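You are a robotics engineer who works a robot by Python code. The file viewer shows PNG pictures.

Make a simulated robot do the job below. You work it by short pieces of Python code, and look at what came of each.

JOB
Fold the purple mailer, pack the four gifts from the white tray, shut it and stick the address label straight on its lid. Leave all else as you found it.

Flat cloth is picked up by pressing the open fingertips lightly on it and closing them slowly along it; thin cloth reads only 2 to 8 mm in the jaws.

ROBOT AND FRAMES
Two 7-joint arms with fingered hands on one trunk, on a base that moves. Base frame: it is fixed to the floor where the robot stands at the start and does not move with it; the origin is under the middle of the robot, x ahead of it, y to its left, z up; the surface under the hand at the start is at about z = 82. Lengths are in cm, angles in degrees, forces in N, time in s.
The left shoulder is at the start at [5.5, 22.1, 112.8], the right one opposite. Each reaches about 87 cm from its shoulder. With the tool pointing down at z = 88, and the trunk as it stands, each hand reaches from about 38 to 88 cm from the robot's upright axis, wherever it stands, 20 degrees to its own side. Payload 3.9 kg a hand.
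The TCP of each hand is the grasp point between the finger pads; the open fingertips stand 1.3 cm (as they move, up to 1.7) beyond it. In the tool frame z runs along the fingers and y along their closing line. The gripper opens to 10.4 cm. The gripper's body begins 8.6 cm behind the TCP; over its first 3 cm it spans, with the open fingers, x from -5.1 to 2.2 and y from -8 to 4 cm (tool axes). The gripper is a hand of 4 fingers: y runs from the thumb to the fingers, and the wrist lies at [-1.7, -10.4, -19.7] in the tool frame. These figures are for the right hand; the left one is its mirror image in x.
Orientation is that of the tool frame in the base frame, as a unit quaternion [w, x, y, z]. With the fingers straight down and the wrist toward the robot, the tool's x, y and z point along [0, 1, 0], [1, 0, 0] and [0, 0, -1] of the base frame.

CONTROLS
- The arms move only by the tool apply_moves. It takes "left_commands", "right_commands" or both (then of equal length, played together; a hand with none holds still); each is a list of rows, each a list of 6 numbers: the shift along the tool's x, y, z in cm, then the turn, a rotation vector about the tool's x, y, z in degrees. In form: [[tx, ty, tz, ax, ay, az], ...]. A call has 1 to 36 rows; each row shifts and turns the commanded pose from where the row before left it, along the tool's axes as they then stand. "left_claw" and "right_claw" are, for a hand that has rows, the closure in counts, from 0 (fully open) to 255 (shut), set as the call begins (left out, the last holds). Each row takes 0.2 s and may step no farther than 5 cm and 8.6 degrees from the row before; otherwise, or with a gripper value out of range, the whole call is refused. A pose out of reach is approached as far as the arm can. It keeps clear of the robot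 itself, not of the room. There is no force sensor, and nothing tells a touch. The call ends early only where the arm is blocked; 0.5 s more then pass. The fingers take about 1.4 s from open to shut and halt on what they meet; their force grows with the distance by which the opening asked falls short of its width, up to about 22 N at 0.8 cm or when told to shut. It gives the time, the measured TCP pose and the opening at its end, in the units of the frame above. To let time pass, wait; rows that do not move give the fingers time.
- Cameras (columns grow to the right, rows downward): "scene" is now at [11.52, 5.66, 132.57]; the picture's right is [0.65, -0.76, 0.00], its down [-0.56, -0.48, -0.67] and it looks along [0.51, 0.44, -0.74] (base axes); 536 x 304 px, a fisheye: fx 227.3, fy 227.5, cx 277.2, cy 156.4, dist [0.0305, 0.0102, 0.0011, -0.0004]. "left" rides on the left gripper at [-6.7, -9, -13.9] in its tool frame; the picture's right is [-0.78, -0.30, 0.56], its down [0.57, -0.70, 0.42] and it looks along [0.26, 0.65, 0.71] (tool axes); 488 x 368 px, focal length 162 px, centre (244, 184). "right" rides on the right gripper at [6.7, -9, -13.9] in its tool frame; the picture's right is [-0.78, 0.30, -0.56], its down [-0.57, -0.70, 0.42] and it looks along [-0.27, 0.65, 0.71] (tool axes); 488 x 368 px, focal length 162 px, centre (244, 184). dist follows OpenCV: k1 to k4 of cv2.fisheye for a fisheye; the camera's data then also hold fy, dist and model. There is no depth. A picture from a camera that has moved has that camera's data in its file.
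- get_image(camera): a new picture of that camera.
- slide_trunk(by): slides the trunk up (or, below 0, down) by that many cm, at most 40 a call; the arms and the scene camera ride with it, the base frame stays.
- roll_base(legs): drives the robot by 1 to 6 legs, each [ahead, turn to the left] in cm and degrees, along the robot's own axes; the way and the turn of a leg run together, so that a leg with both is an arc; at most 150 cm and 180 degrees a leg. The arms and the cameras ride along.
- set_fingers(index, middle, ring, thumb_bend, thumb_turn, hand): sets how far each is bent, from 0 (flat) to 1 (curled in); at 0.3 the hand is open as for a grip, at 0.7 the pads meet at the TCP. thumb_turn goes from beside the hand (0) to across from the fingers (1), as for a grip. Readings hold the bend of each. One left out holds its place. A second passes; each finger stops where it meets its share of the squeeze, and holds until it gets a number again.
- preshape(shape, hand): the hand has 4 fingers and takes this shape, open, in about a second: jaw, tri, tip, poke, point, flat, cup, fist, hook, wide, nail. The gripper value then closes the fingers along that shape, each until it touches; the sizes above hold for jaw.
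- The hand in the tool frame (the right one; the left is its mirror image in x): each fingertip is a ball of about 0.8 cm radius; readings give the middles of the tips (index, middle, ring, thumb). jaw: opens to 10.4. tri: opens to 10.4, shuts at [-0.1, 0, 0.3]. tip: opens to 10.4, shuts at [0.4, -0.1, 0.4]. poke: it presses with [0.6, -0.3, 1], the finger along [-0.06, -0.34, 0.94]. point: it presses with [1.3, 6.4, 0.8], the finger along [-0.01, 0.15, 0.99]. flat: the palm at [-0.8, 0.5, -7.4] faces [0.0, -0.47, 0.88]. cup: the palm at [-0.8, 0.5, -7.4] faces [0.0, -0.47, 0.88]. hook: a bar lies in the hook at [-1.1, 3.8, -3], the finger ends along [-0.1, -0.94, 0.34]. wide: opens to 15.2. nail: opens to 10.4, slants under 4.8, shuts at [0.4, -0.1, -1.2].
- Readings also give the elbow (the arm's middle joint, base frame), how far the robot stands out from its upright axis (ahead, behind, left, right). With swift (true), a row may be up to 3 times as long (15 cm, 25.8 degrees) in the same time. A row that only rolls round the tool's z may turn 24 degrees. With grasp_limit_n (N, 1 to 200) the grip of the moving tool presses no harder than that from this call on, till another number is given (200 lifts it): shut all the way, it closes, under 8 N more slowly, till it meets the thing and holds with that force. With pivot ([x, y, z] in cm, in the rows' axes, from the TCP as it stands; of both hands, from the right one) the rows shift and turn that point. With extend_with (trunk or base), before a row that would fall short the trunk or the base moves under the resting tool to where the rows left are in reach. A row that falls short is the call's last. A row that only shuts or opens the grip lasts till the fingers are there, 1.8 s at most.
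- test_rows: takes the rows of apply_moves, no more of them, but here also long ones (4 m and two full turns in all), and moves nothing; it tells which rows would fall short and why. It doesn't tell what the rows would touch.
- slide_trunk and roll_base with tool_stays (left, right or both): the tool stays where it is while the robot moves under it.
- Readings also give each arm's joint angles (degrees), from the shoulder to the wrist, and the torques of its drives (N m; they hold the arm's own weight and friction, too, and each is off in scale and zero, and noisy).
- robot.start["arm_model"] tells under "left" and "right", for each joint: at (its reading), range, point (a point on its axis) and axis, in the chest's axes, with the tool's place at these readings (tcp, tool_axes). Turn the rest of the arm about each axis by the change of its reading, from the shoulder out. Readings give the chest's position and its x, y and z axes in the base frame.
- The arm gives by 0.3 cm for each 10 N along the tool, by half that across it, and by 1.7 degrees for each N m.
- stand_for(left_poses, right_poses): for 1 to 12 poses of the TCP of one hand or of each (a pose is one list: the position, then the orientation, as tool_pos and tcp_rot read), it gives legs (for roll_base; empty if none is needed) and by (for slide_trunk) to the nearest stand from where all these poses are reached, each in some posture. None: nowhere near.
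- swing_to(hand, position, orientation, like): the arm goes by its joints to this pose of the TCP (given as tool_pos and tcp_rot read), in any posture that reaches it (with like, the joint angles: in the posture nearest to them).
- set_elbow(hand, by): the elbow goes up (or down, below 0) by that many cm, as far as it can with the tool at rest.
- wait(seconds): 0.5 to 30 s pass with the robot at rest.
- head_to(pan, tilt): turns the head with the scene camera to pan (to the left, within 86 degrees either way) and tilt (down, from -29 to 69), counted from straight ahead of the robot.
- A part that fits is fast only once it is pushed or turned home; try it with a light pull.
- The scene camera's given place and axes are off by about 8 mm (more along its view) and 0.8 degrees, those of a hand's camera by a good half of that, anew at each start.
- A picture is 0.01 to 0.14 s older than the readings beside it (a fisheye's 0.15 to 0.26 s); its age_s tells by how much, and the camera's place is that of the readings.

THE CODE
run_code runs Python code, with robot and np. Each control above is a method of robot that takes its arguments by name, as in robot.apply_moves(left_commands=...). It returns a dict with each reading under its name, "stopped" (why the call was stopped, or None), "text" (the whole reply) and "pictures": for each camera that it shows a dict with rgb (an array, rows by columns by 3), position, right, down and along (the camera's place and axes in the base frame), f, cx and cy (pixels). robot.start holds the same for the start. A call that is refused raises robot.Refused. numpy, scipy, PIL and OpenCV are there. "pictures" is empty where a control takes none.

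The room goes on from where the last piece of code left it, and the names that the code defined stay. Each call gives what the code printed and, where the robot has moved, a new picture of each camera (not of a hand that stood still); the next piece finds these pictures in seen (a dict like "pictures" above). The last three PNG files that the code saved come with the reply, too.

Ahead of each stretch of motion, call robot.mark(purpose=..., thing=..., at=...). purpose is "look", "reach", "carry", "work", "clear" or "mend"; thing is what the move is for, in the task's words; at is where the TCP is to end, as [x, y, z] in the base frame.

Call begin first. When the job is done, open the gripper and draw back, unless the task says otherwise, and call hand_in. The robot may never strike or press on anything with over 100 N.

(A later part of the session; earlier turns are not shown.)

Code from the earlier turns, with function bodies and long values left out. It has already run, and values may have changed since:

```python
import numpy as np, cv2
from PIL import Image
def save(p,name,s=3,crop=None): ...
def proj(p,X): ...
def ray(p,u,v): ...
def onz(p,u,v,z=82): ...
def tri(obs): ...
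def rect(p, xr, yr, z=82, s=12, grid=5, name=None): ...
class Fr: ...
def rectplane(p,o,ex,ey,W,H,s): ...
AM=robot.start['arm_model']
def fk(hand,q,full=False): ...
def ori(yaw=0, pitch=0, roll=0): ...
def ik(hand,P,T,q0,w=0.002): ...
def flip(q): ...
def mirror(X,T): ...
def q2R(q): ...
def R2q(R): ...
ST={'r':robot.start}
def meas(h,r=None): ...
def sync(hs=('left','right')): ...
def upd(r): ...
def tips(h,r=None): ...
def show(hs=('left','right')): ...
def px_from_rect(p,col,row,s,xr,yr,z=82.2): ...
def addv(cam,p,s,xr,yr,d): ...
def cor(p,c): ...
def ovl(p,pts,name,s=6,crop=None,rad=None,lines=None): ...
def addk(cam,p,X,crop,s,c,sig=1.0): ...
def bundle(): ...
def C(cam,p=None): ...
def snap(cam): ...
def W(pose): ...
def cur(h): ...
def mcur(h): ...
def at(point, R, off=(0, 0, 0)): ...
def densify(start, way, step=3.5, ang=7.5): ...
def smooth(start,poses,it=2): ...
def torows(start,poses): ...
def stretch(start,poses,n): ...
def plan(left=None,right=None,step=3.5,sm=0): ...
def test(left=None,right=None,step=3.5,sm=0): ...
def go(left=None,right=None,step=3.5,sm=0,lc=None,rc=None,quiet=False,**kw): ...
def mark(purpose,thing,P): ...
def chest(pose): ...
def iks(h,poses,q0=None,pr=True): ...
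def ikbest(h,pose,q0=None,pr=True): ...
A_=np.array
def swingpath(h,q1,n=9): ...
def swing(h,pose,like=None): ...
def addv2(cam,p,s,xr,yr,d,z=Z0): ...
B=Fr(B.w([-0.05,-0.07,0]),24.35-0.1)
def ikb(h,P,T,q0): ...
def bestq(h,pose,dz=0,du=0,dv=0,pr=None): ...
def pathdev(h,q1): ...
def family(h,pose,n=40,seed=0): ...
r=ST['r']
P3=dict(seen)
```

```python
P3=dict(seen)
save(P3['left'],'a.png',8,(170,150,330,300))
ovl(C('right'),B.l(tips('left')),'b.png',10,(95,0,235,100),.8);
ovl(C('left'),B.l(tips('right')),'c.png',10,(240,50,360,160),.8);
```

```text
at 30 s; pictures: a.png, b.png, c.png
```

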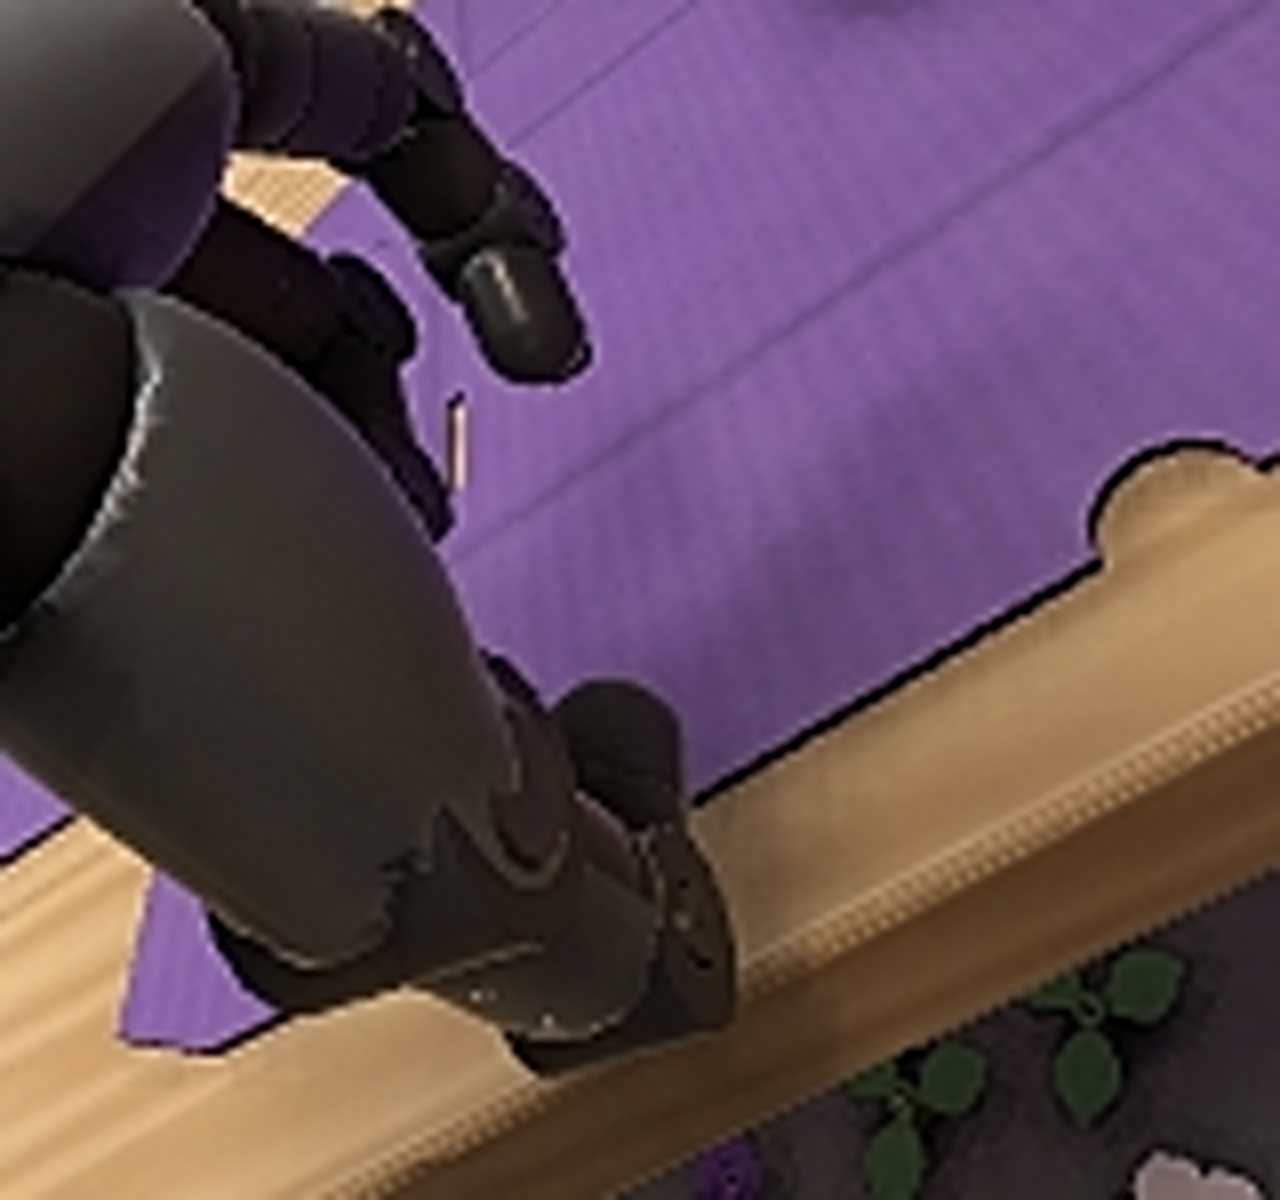

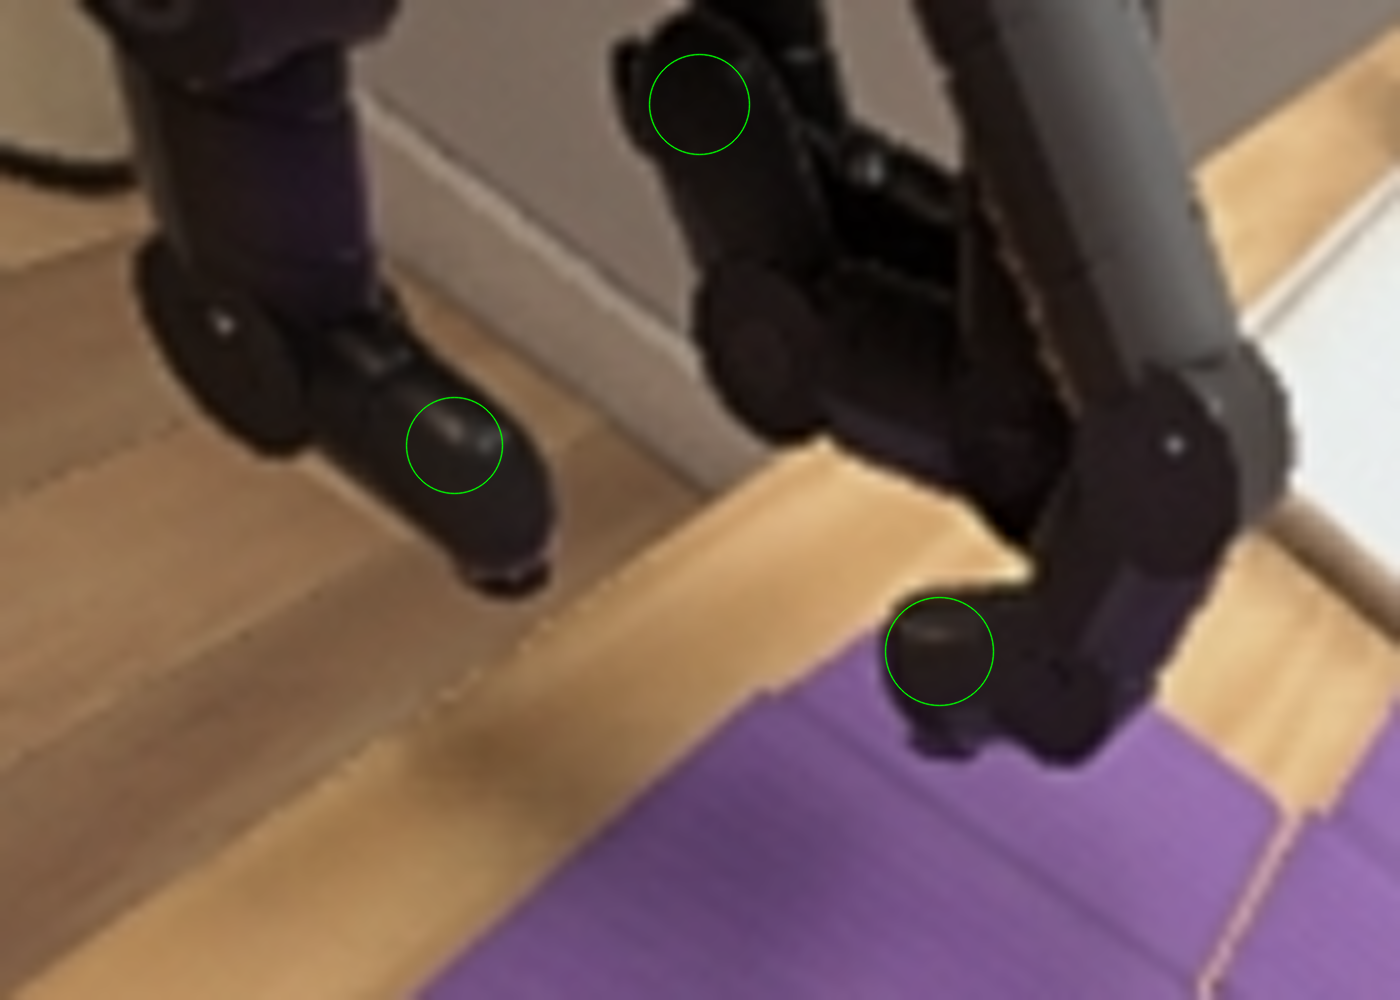

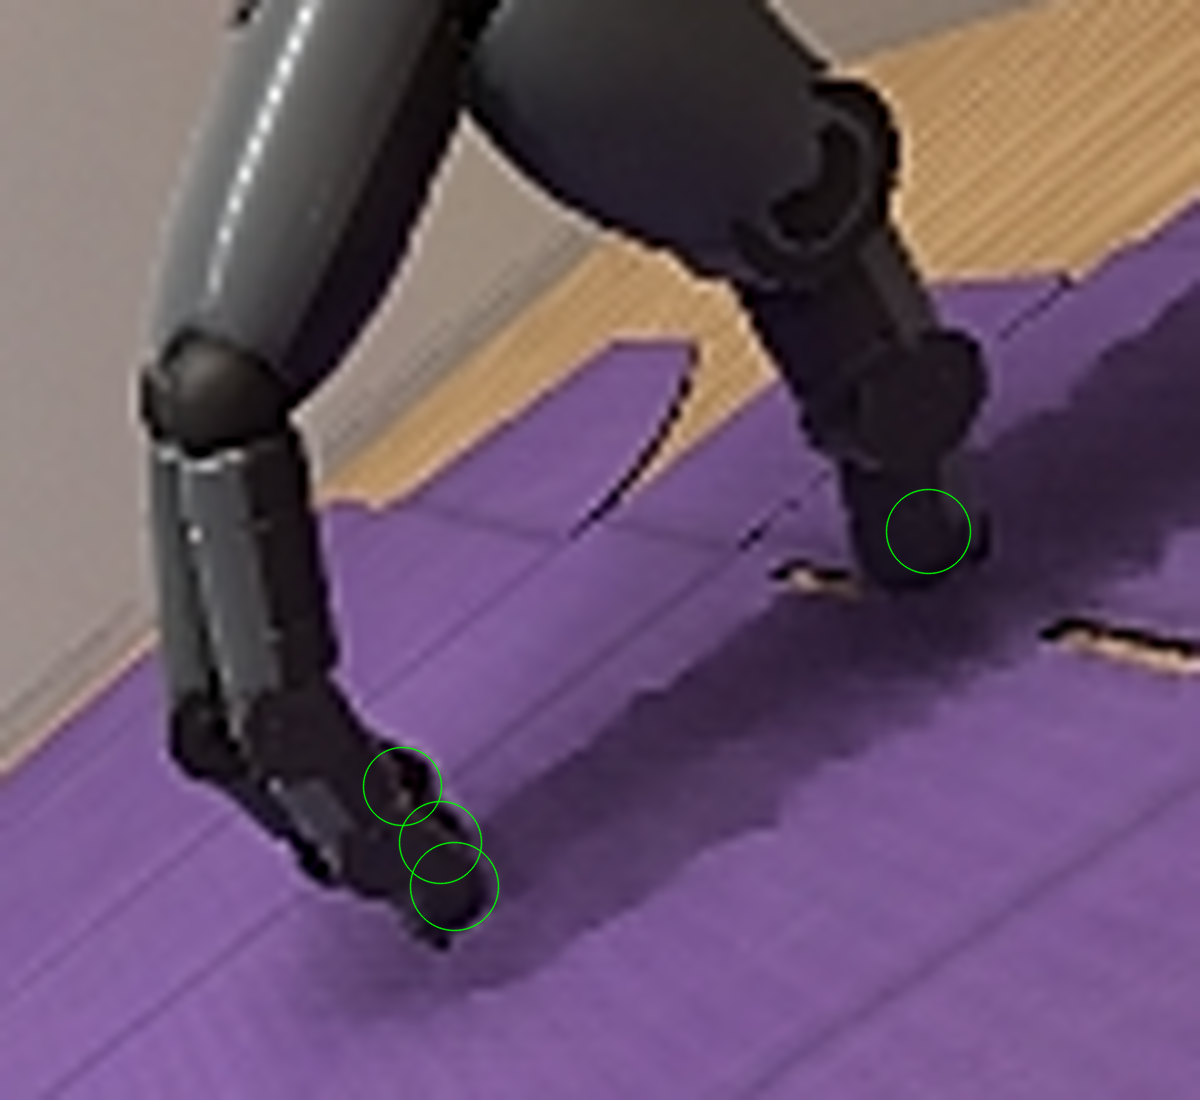

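```python
def rectv(c,axis,val,hr,zr,s=40,grid=1,name=None,flip=False,lab=1):
    # vertical plane: axis 'v' -> plane v=val, horizontal = u ; axis 'u' -> plane u=val, horizontal = -v (left is left)
    Wd=int((hr[1]-hr[0])*s); H=int((zr[1]-zr[0])*s)
    hs=hr[0]+(np.arange(Wd)+.5)/s if axis=='v' else hr[1]-(np.arange(Wd)+.5)/s
    zs=zr[1]-(np.arange(H)+.5)/s
    Hh=np.repeat(hs[None],H,0); Zz=np.repeat(zs[:,None],Wd,1); Cc=np.full_like(Hh,val)
    G=np.stack([Hh,Cc,Zz] if axis=='v' else [Cc,Hh,Zz],-1)
    uv=np.nan_to_num(proj(c,G),nan=-10).astype(np.float32)
    im=np.ascontiguousarray(cv2.remap(c['rgb'],uv[...,0],uv[...,1],cv2.INTER_CUBIC))
    im=(255*(im/255.)**0.7).astype(np.uint8); ov=im.copy()
    for z in np.arange(np.ceil(zr[0]/grid)*grid,zr[1],grid):
        r=int((zr[1]-z)*s); cv2.line(ov,(0,r),(Wd,r),(0,255,255),1)
        for m in (im,ov): cv2.putText(m,'%g'%z,(2,r-2),0,0.45,(255,0,0),1)
    for y in np.arange(np.ceil(hr[0]/grid)*grid,hr[1],grid):
        cc=int((y-hr[0])*s) if axis=='v' else int((hr[1]-y)*s); cv2.line(ov,(cc,0),(cc,H),(0,255,255),1)
        for m in (im,ov): cv2.putText(m,'%g'%y,(cc+2,12),0,0.45,(255,0,0),1)
    im=cv2.addWeighted(im,0.7,ov,0.3,0)
    if name: Image.fromarray(im).save(name)
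    return im
print(C('right')['position'],C('left')['position'])
rectv(C('right'),'v',6.5,(-23,-8),(81,93),70,name='a.png');
rectv(C('left'),'u',-0.6,(-18,2),(80,96),55,name='b.png');
```

```text
[ -8.16 -15.16  98.38] [-26.91  -0.17  95.58]
at 30 s; pictures: a.png, b.png
```

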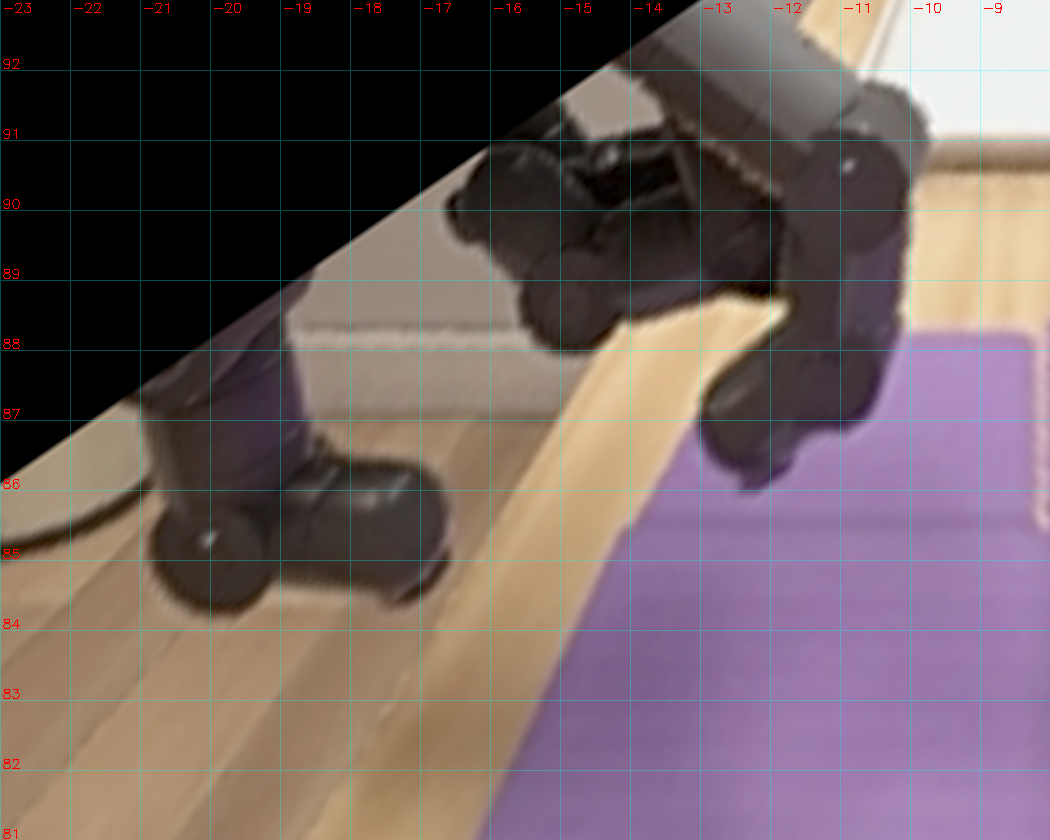

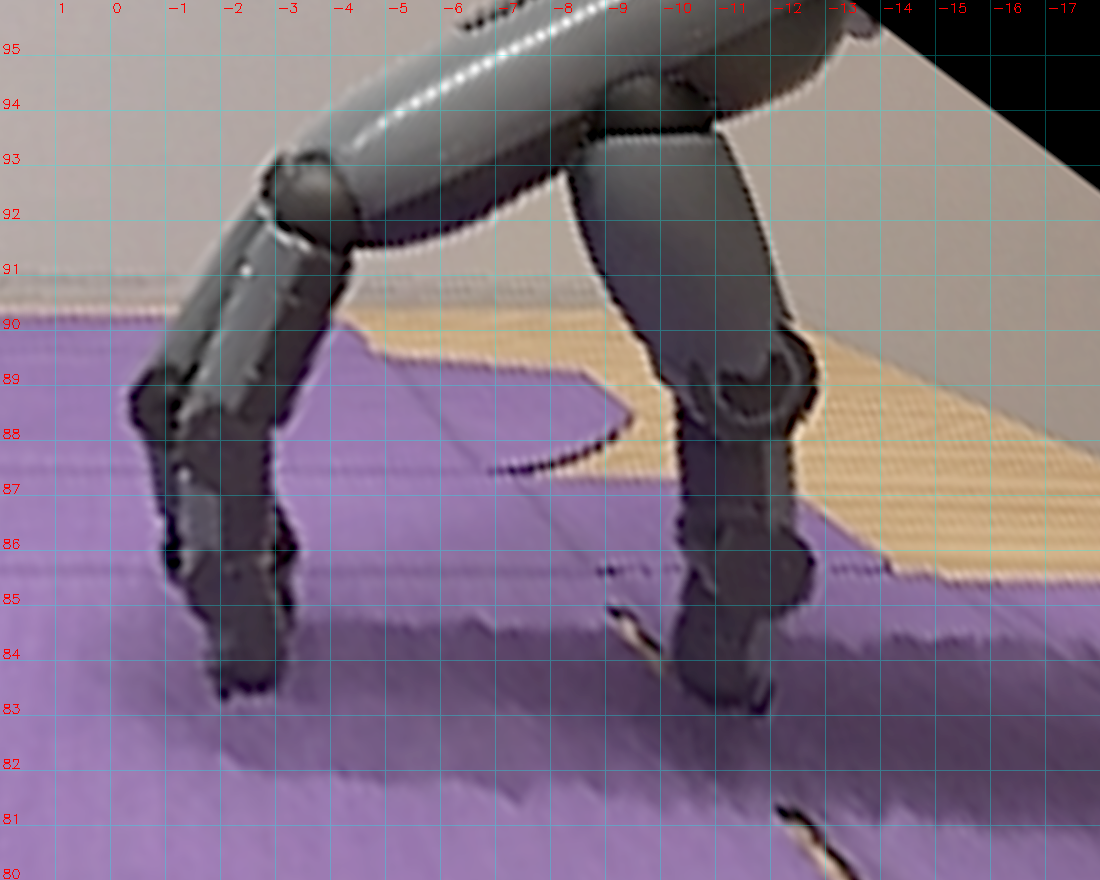

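```python
def jac_force(h,tq,tq0):
    # least squares tip force (box frame) from a torque change
    q=np.array(ST['r'][h+'_joint angles']); J=np.array([(fk(h,q+np.eye(7)[i]*0.01)[0]-fk(h,q)[0])/np.radians(0.01) for i in range(7)])/100
    f=np.linalg.lstsq(J,-(np.array(tq)-np.array(tq0)),rcond=None)[0]
    return B.R.T@np.array(ST['r']['chest axes']).T@f
def tq(h): return np.array(ST['r'][h+'_joint torques'])
thL=np.array(ST['r']['left_fingertips'][3]); RL=ori(0,9)
mark('work','purple mailer (hold the base, nail under the front wall)',[-13.9,6.5,82.3])
go(left=[at([-17.0,6.5,83.5],RL,thL)],right=[(A_([0,-7,83.7]),ori(80,0))],step=1.0)
t0={h:tq(h) for h in('left','right')}
for zr,zl in((83.45,83.25),(83.25,83.05),(83.05,82.9)):
    go(left=[at([-17.0,6.5,zl],RL,thL)],right=[(A_([0,-7,zr]),ori(80,0))])
    print('  F',[jac_force(h,tq(h),t0[h]).round(1) for h in('left','right')],ST['r']['left_fingertips'][3])
```

```text
left tcp(B) [-13.72   6.45  82.71] err [ 0.02 -0.12 -0.04] 0.2 w 4.36 q [ 14  32 -74 126 -24 -90  79] bend [0.64, 0.93, 0.95, 0.42, 1.0]
   tips(B) [[-11.09, 5.38, 84.38], [-14.8, 7.53, 87.17], [-15.25, 9.44, 87.92], [-16.85, 6.38, 83.49]]
right tcp(B) [-0.11 -6.88 83.73] err [-0.11  0.12  0.03] 0.3 w 6.81 q [ 37  60 -49 109  88 -55 -37] bend [0.44, 0.44, 0.44, 0.44, 0.99]
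   tips(B) [[-0.52, -2.62, 83.4], [1.67, -3.05, 83.3], [3.87, -3.28, 83.76], [-0.88, -11.05, 83.41]]
t 30.8 chest [8.13, 1.83, 119.15]
left tcp(B) [-13.75   6.54  82.4 ] err [-0.   -0.03 -0.1 ] 0.2 w 4.36 q [ 14  32 -74 126 -24 -90  79] bend [0.64, 0.93, 0.95, 0.42, 1.0]
   tips(B) [[-11.11, 5.48, 84.07], [-14.82, 7.63, 86.86], [-15.27, 9.54, 87.61], [-16.87, 6.48, 83.18]]
right tcp(B) [ 0.   -6.86 83.54] err [0.   0.14 0.09] 0.3 w 6.8 q [ 37  60 -49 109  88 -55 -37] bend [0.44, 0.44, 0.44, 0.44, 0.99]
   tips(B) [[-0.41, -2.59, 83.21], [1.78, -3.02, 83.11], [3.98, -3.25, 83.58], [-0.77, -11.02, 83.22]]
t 31.3 chest [8.11, 1.82, 119.16]
  F [array([ 1.9, -0.7, -0.2]), array([-0.5, -0.5,  2.7])] [-0.07, -2.96, -1.26]
left tcp(B) [-13.66   6.61  82.25] err [ 0.08  0.04 -0.05] 0.2 w 4.36 q [ 14  32 -74 126 -24 -89  80] bend [0.64, 0.93, 0.95, 0.42, 1.0]
   tips(B) [[-11.03, 5.55, 83.92], [-14.73, 7.7, 86.71], [-15.18, 9.61, 87.46], [-16.78, 6.55, 83.03]]
right tcp(B) [ 0.   -6.86 83.51] err [0.   0.14 0.26] 0.3 w 6.79 q [ 37  60 -49 109  88 -55 -37] bend [0.44, 0.44, 0.44, 0.44, 0.99]
   tips(B) [[-0.41, -2.59, 83.18], [1.84, -2.96, 83.28], [3.98, -3.25, 83.55], [-0.77, -11.02, 83.19]]
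t 32.0 chest [8.13, 1.8, 119.21]
  F [array([ 1.4, -1.4, -0.6]), array([-0.2,  0.5,  5.2])] [-0.07, -2.96, -1.26]
left tcp(B) [-13.73   6.57  82.22] err [0.01 0.   0.07] 0.2 w 4.36 q [ 14  32 -74 125 -24 -89  80] bend [0.64, 0.93, 0.95, 0.42, 1.0]
   tips(B) [[-11.1, 5.51, 83.89], [-14.81, 7.66, 86.68], [-15.26, 9.57, 87.43], [-16.85, 6.5, 83.0]]
right tcp(B) [ 0.01 -6.82 83.52] err [0.01 0.18 0.47] 0.6 w 6.76 q [ 37  60 -49 109  88 -55 -37] bend [0.44, 0.45, 0.44, 0.44, 0.99]
   tips(B) [[-0.4, -2.56, 83.21], [1.78, -2.95, 83.22], [3.99, -3.22, 83.59], [-0.76, -10.99, 83.18]]
t 33.1 chest [8.08, 1.76, 119.2]
  F [array([ 0.5, -0.1, -0.9]), array([-0.5, -0.5,  8.9])] [-0.07, -2.96, -1.26]
at 33 s; pictures: scene, right, left
```

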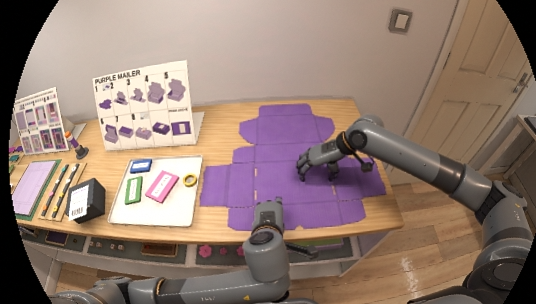

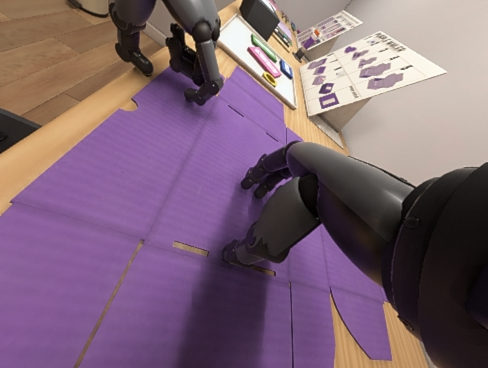

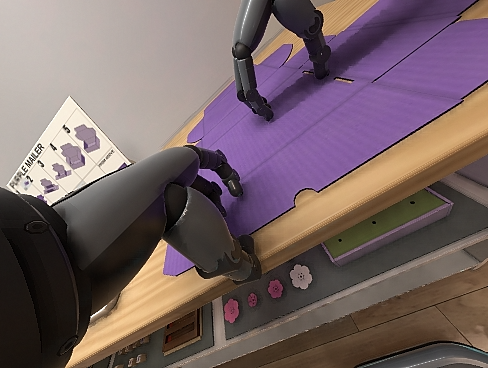

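```python
thL=np.array([-0.07,-2.96,-1.26])
def Fo(h): return jac_force(h,tq(h),t0[h]).round(1)
for u,z in ((-16.9,82.72),(-16.3,82.72),(-16.0,82.72),(-15.8,82.75)):
    go(left=[at([u,6.5,z],RL,thL)],quiet=True)
    print(u,z,'thumb',B.l(tips('left'))[3],'F',Fo('left'),Fo('right'))
cR=snap('right'); rectv(cR,'v',6.5,(-21,-7),(80,90),80,name='a.png');
save(snap('left'),'b.png',8,(170,150,330,300))
```

```text
-16.9 82.72 thumb [-16.88   6.46  82.74] F [ 2.3 -1.6  1.2] [-1.2 -1.5  9.7]
-16.3 82.72 thumb [-16.53   6.45  82.95] F [-3.2 -0.6  2.9] [-2.4 -3.4 10.2]
-16.0 82.72 thumb [-16.34   6.52  82.86] F [-5.5  0.5  3.7] [ 0.8 -1.4  8.1]
-15.8 82.75 thumb [-16.22   6.61  82.88] F [-6.2  0.4  3.2] [ 0.5 -1.8  9.3]
at 36 s; pictures: scene, left, a.png, b.png
```

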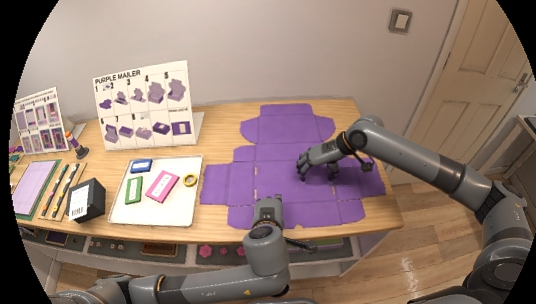

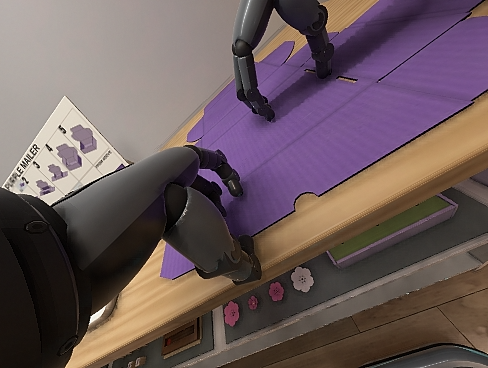

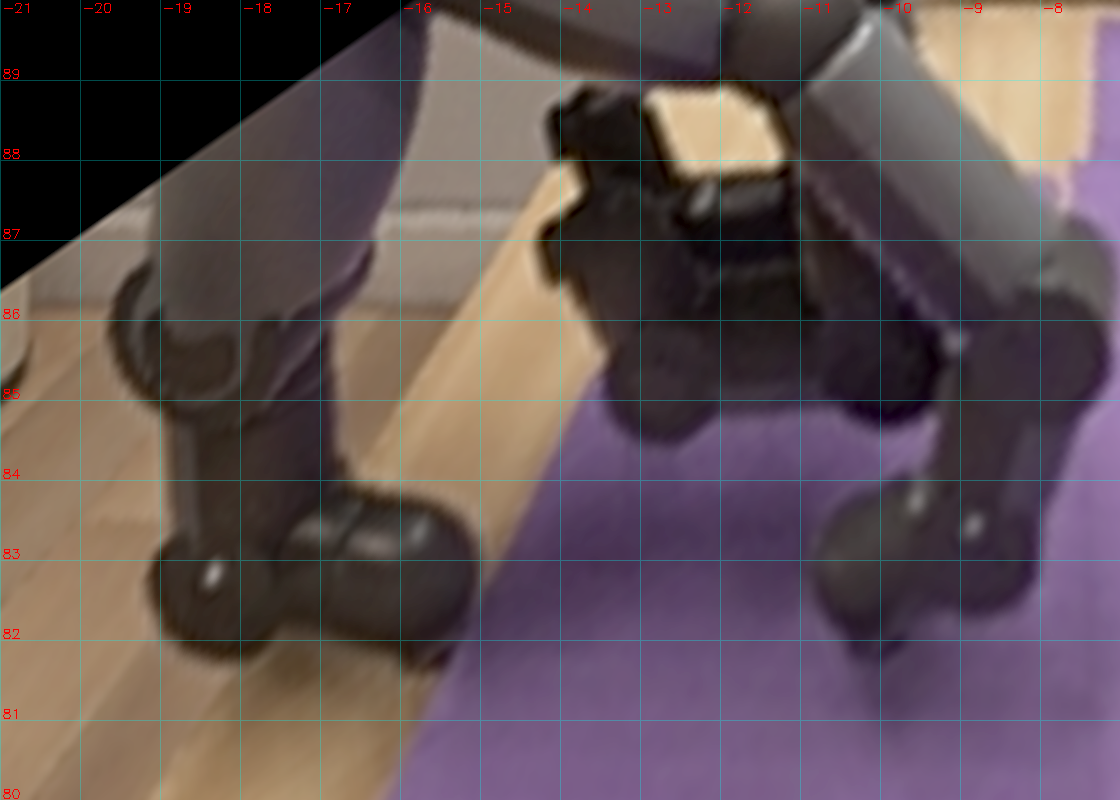

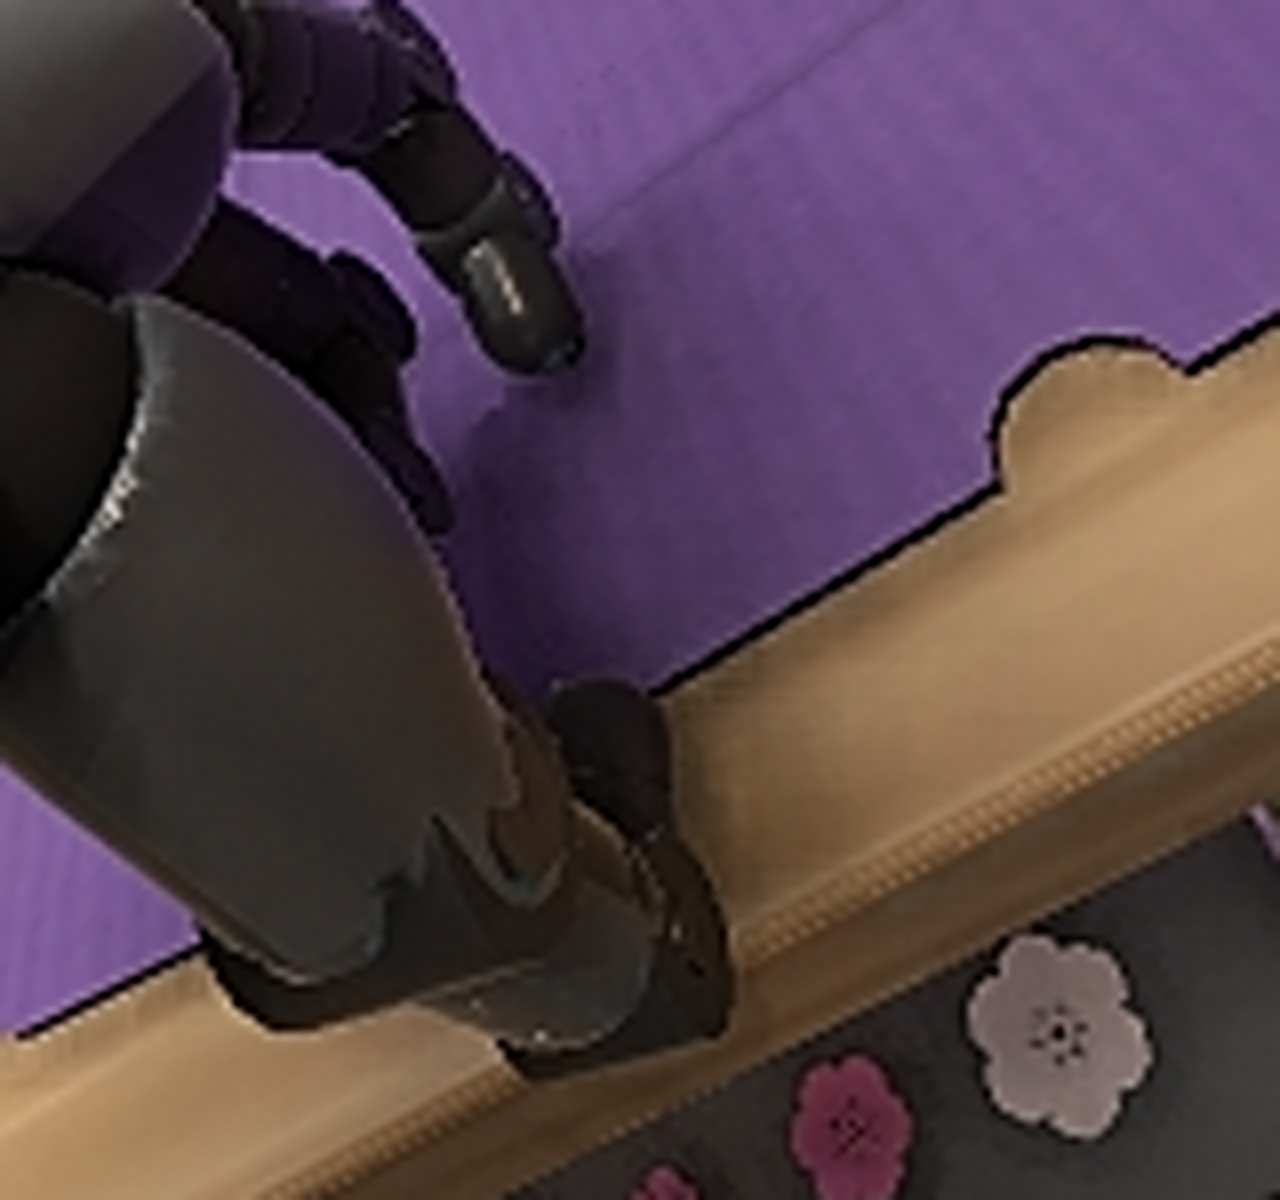

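```python
def arcF(th,u0=-15.8,z0=82.85): 
    a=np.radians(th); return at([u0+7.75*(1-np.cos(a)),6.5,z0+7.75*np.sin(a)],RL,thL)
mark('work','front wall of the purple mailer',arcF(50)[0])
go(left=[arcF(t) for t in (2,5,8,12)])
print(Fo('left'))
cR=snap('right'); rectv(cR,'v',6.5,(-21,-5),(80,91),70,name='a.png');
```

```text
left tcp(B) [-12.52   6.55  83.68] err [-0.01 -0.02  0.  ] 0.2 w 4.33 q [ 15  31 -72 126 -22 -90  77] bend [0.64, 0.93, 0.95, 0.42, 1.0]
   tips(B) [[-9.89, 5.49, 85.35], [-13.61, 7.63, 88.14], [-14.07, 9.54, 88.89], [-15.74, 6.49, 84.46]]
t 37.1 chest [8.11, 1.71, 119.17]
[-0.1  0.8  0. ]
at 37 s; pictures: scene, right, left, a.png
```

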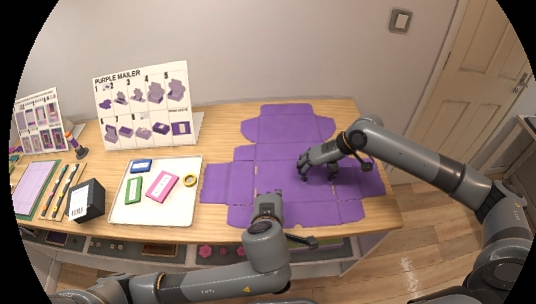

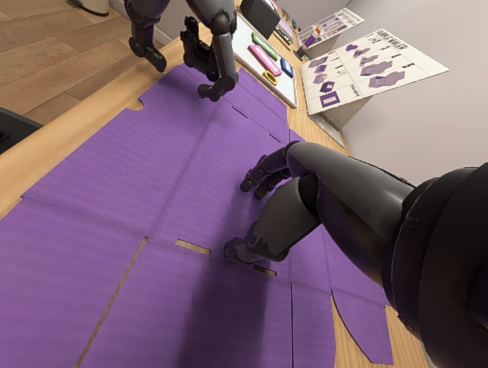

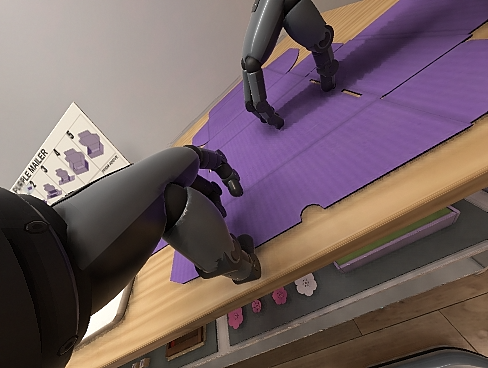

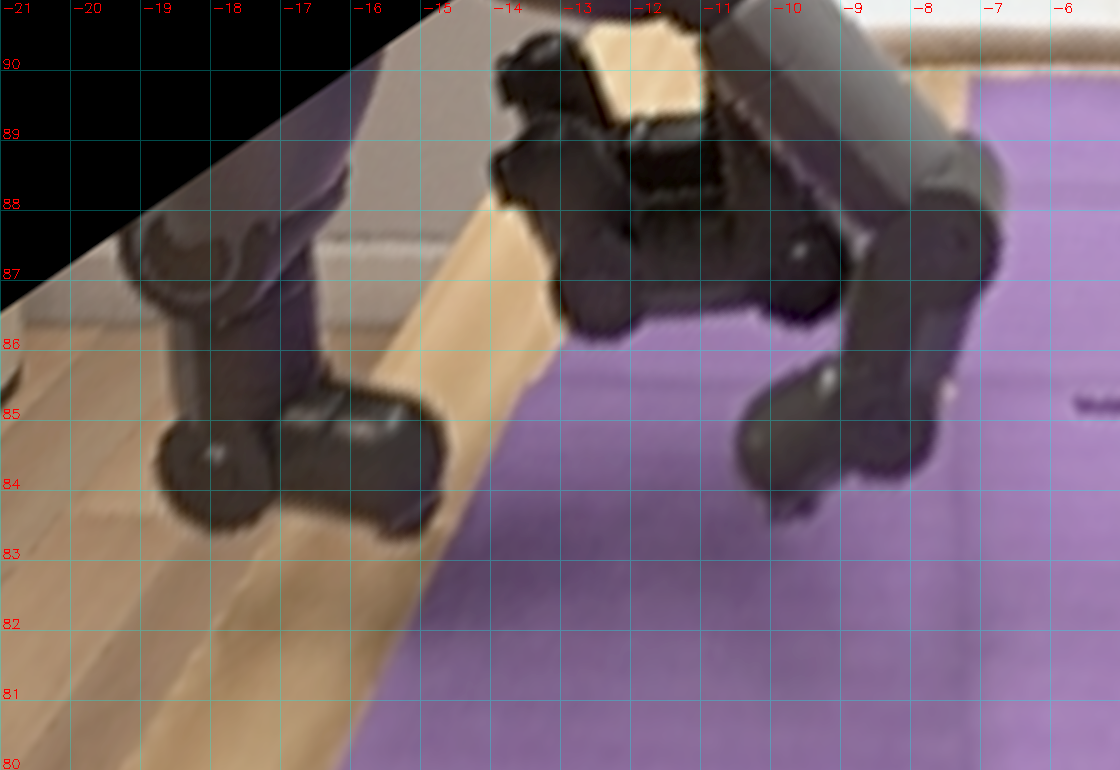

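```python
P4=dict(seen)
rect(C('right'),(-20,32),(-25,35),z=82.15,s=22,name='a.png');
rect(C('left'),(-20,15),(-25,25),z=82.15,s=25,name='b.png');
rect(C('scene'),(-22,45),(-35,45),z=82.15,s=16,name='c.png');
```

```text
at 37 s; pictures: a.png, b.png, c.png
```

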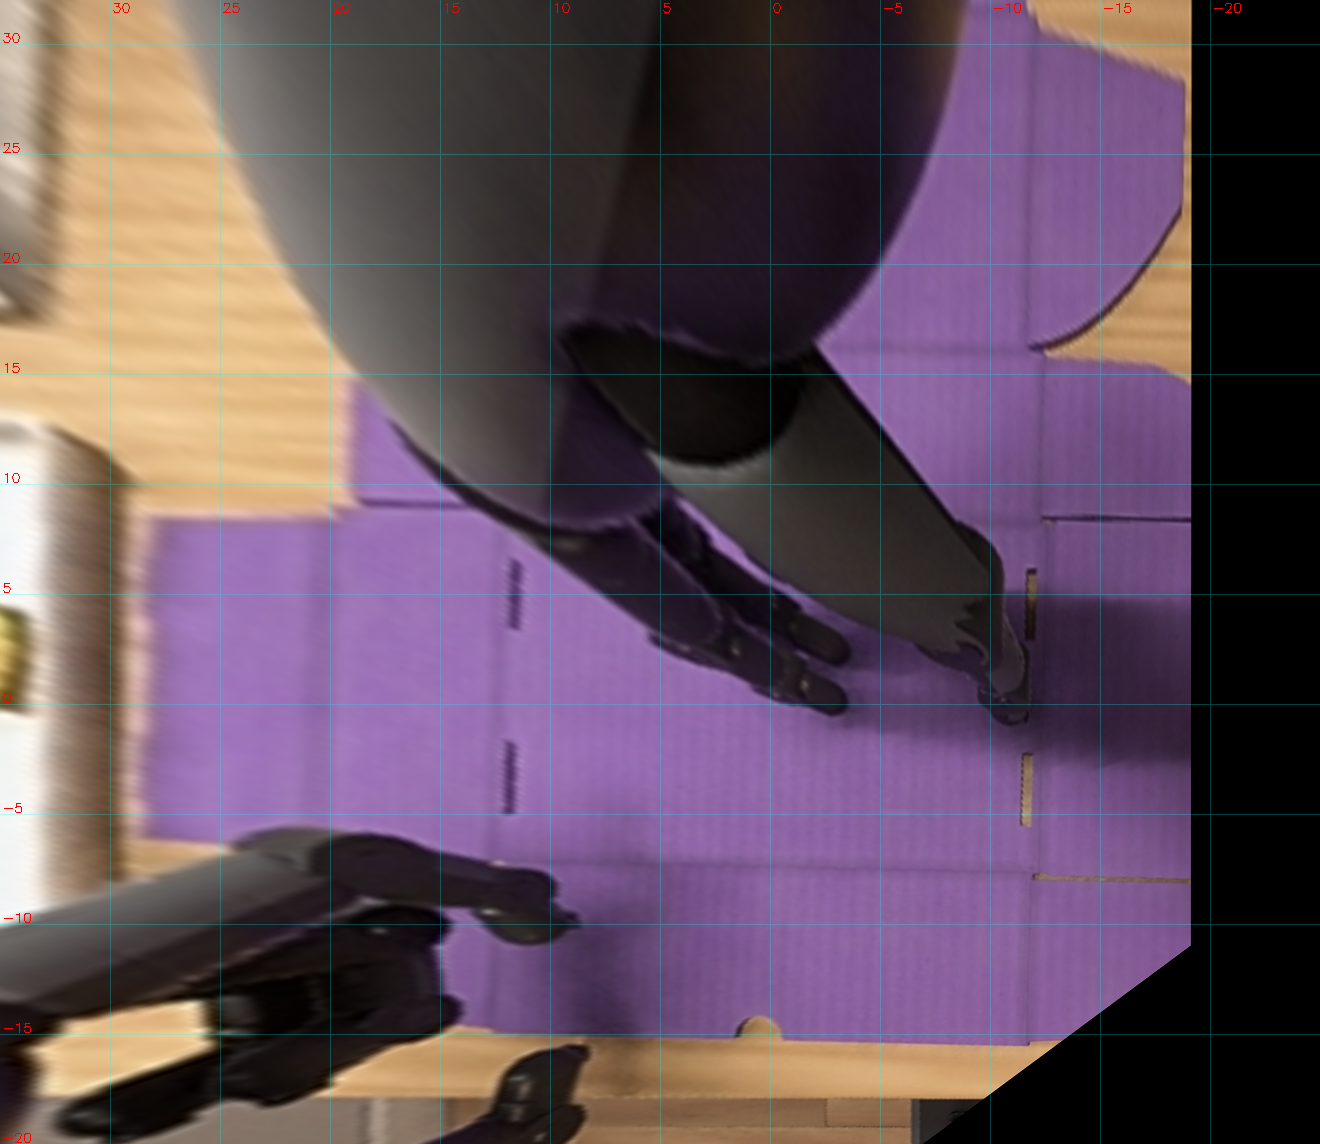

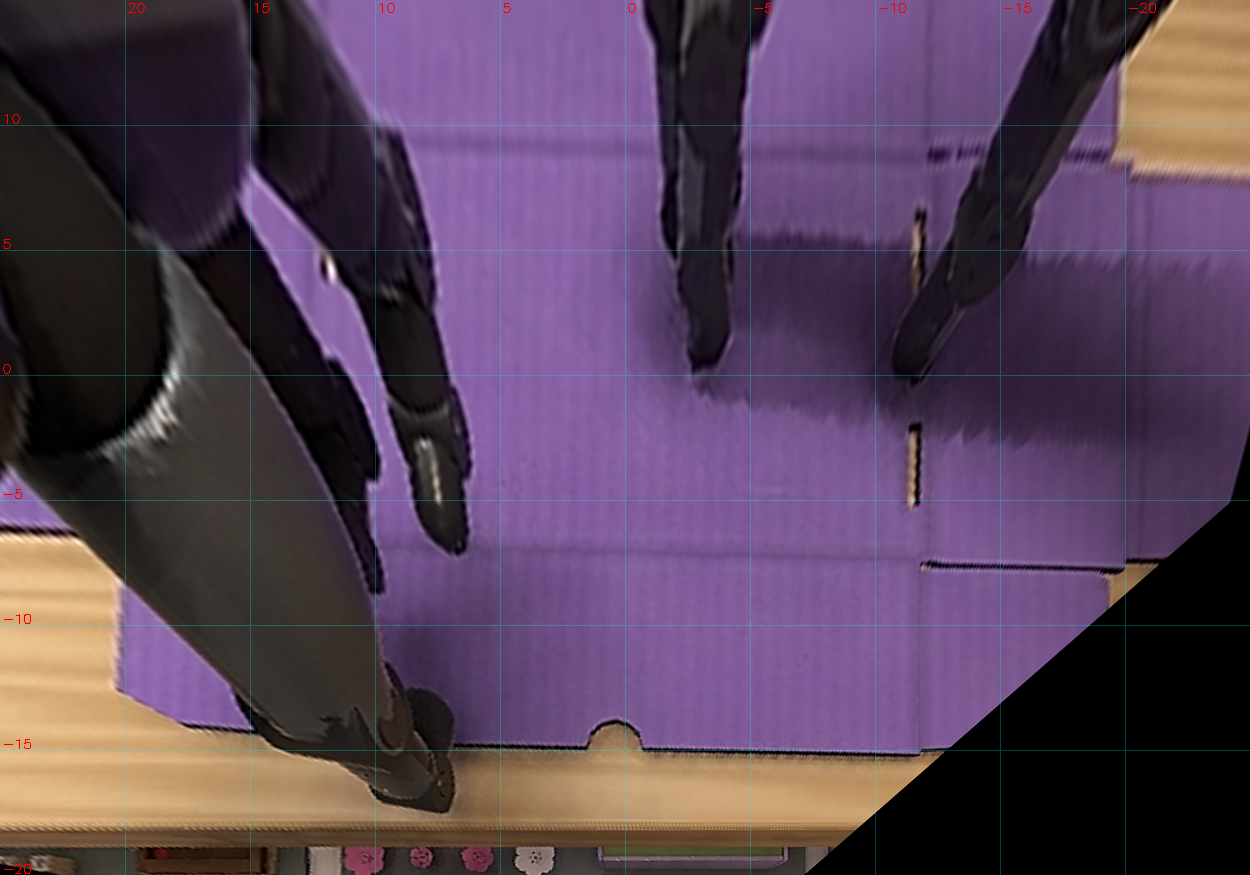

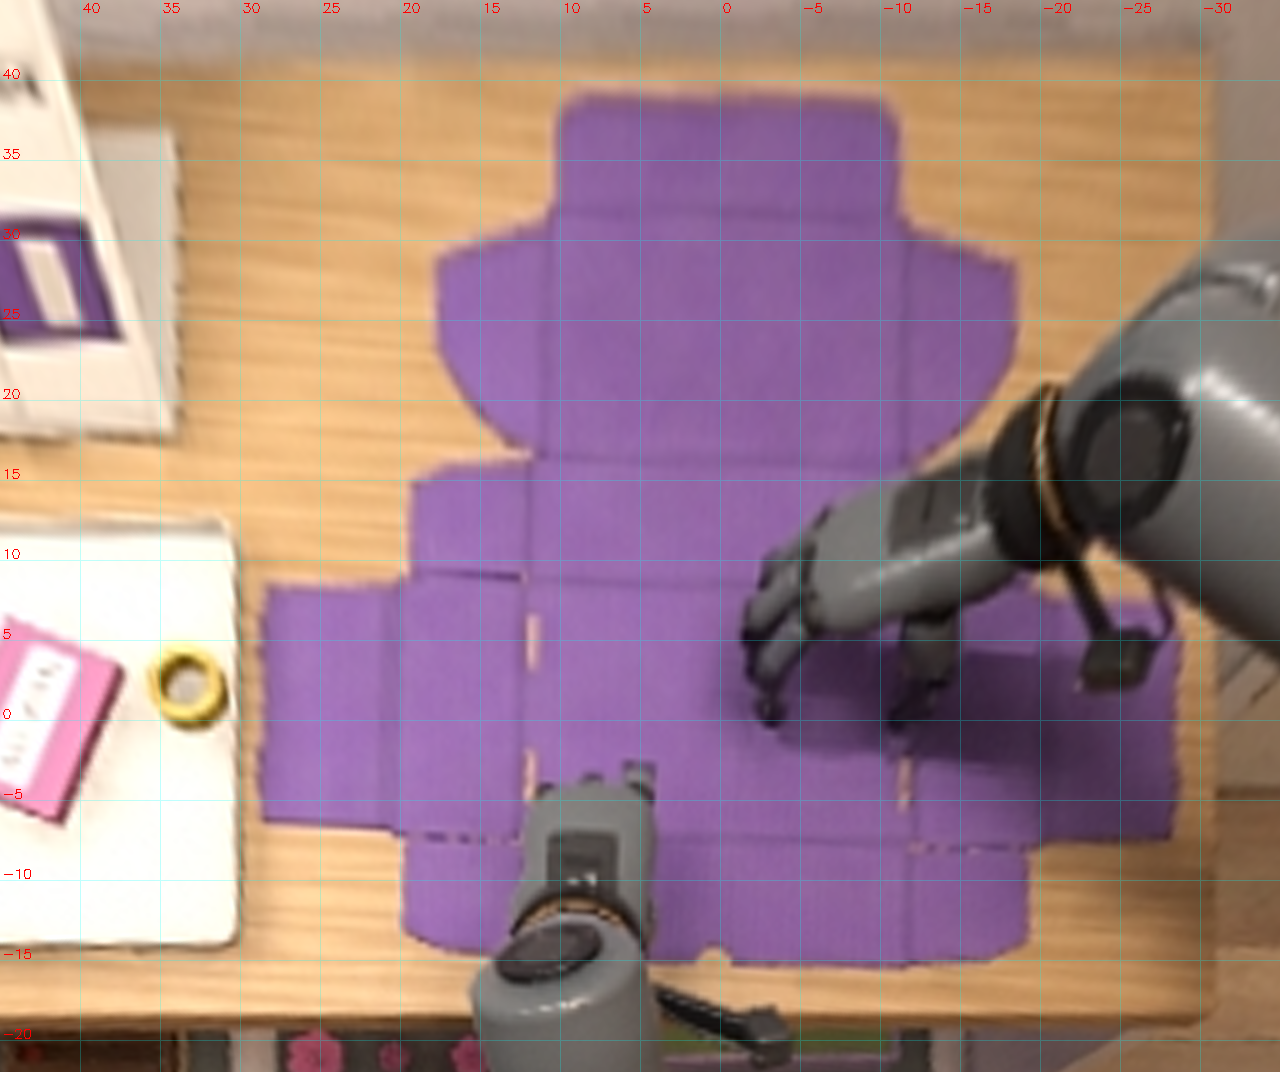

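```python
mark('mend','front wall of the purple mailer (nail under it again)',[-12.5,-4,82.1])
Pr,Rr=cur('right')
go(left=[at([-16.9,2,84.2],RL,thL),at([-16.9,-4,83.4],RL,thL)],right=[(Pr-[0,0,0.5],Rr)],step=3,sm=1)
t0['left']=tq('left')
go(left=[at([-16.8,-4,82.7],RL,thL),at([-16.2,-4,82.7],RL,thL),at([-15.6,-4,82.7],RL,thL)],step=0.4,quiet=True)
print('thumb',B.l(tips('left'))[3],'F',Fo('left'),Fo('right'))
rectv(snap('right'),'v',-4,(-21,-5),(80,91),70,name='a.png');
def arcF(th,u0=-15.55,z0=82.88,v=-4): 
    a=np.radians(th); return at([u0+7.75*(1-np.cos(a)),v,z0+7.75*np.sin(a)],RL,thL)
go(left=[arcF(t) for t in (2,5,8,11)],quiet=True)
print('thumb',B.l(tips('left'))[3],'F',Fo('left'),Fo('right'))
rectv(snap('right'),'v',-4,(-21,-5),(80,91),70,name='b.png');
```

```text
left tcp(B) [-13.74  -3.96  82.68] err [ 0.04 -0.03  0.06] 0.2 w 4.33 q [ 21  12 -78 110 -24 -95  81] bend [0.64, 0.93, 0.95, 0.42, 1.0]
   tips(B) [[-11.11, -5.02, 84.35], [-14.82, -2.88, 87.14], [-15.28, -0.97, 87.89], [-16.95, -4.02, 83.46]]
right tcp(B) [ 0.09 -6.93 83.47] err [0.09 0.07 0.92] 0.3 w 6.26 q [ 37  60 -49 108  87 -55 -37] bend [0.47, 0.45, 0.44, 0.45, 1.0]
   tips(B) [[-0.3, -3.0, 83.03], [1.89, -3.24, 83.15], [4.09, -3.34, 83.51], [-0.58, -10.98, 83.16]]
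t 39.2 chest [7.88, 1.79, 119.25]
thumb [-15.99  -4.01  82.86] F [-9.5  2.7  2.5] [ 1.2 -1.6 16.6]
thumb [-15.51  -4.03  84.36] F [ 0.8 -0.  -0.4] [-1.2 -1.9 18.7]
at 43 s; pictures: scene, left, a.png, b.png
```

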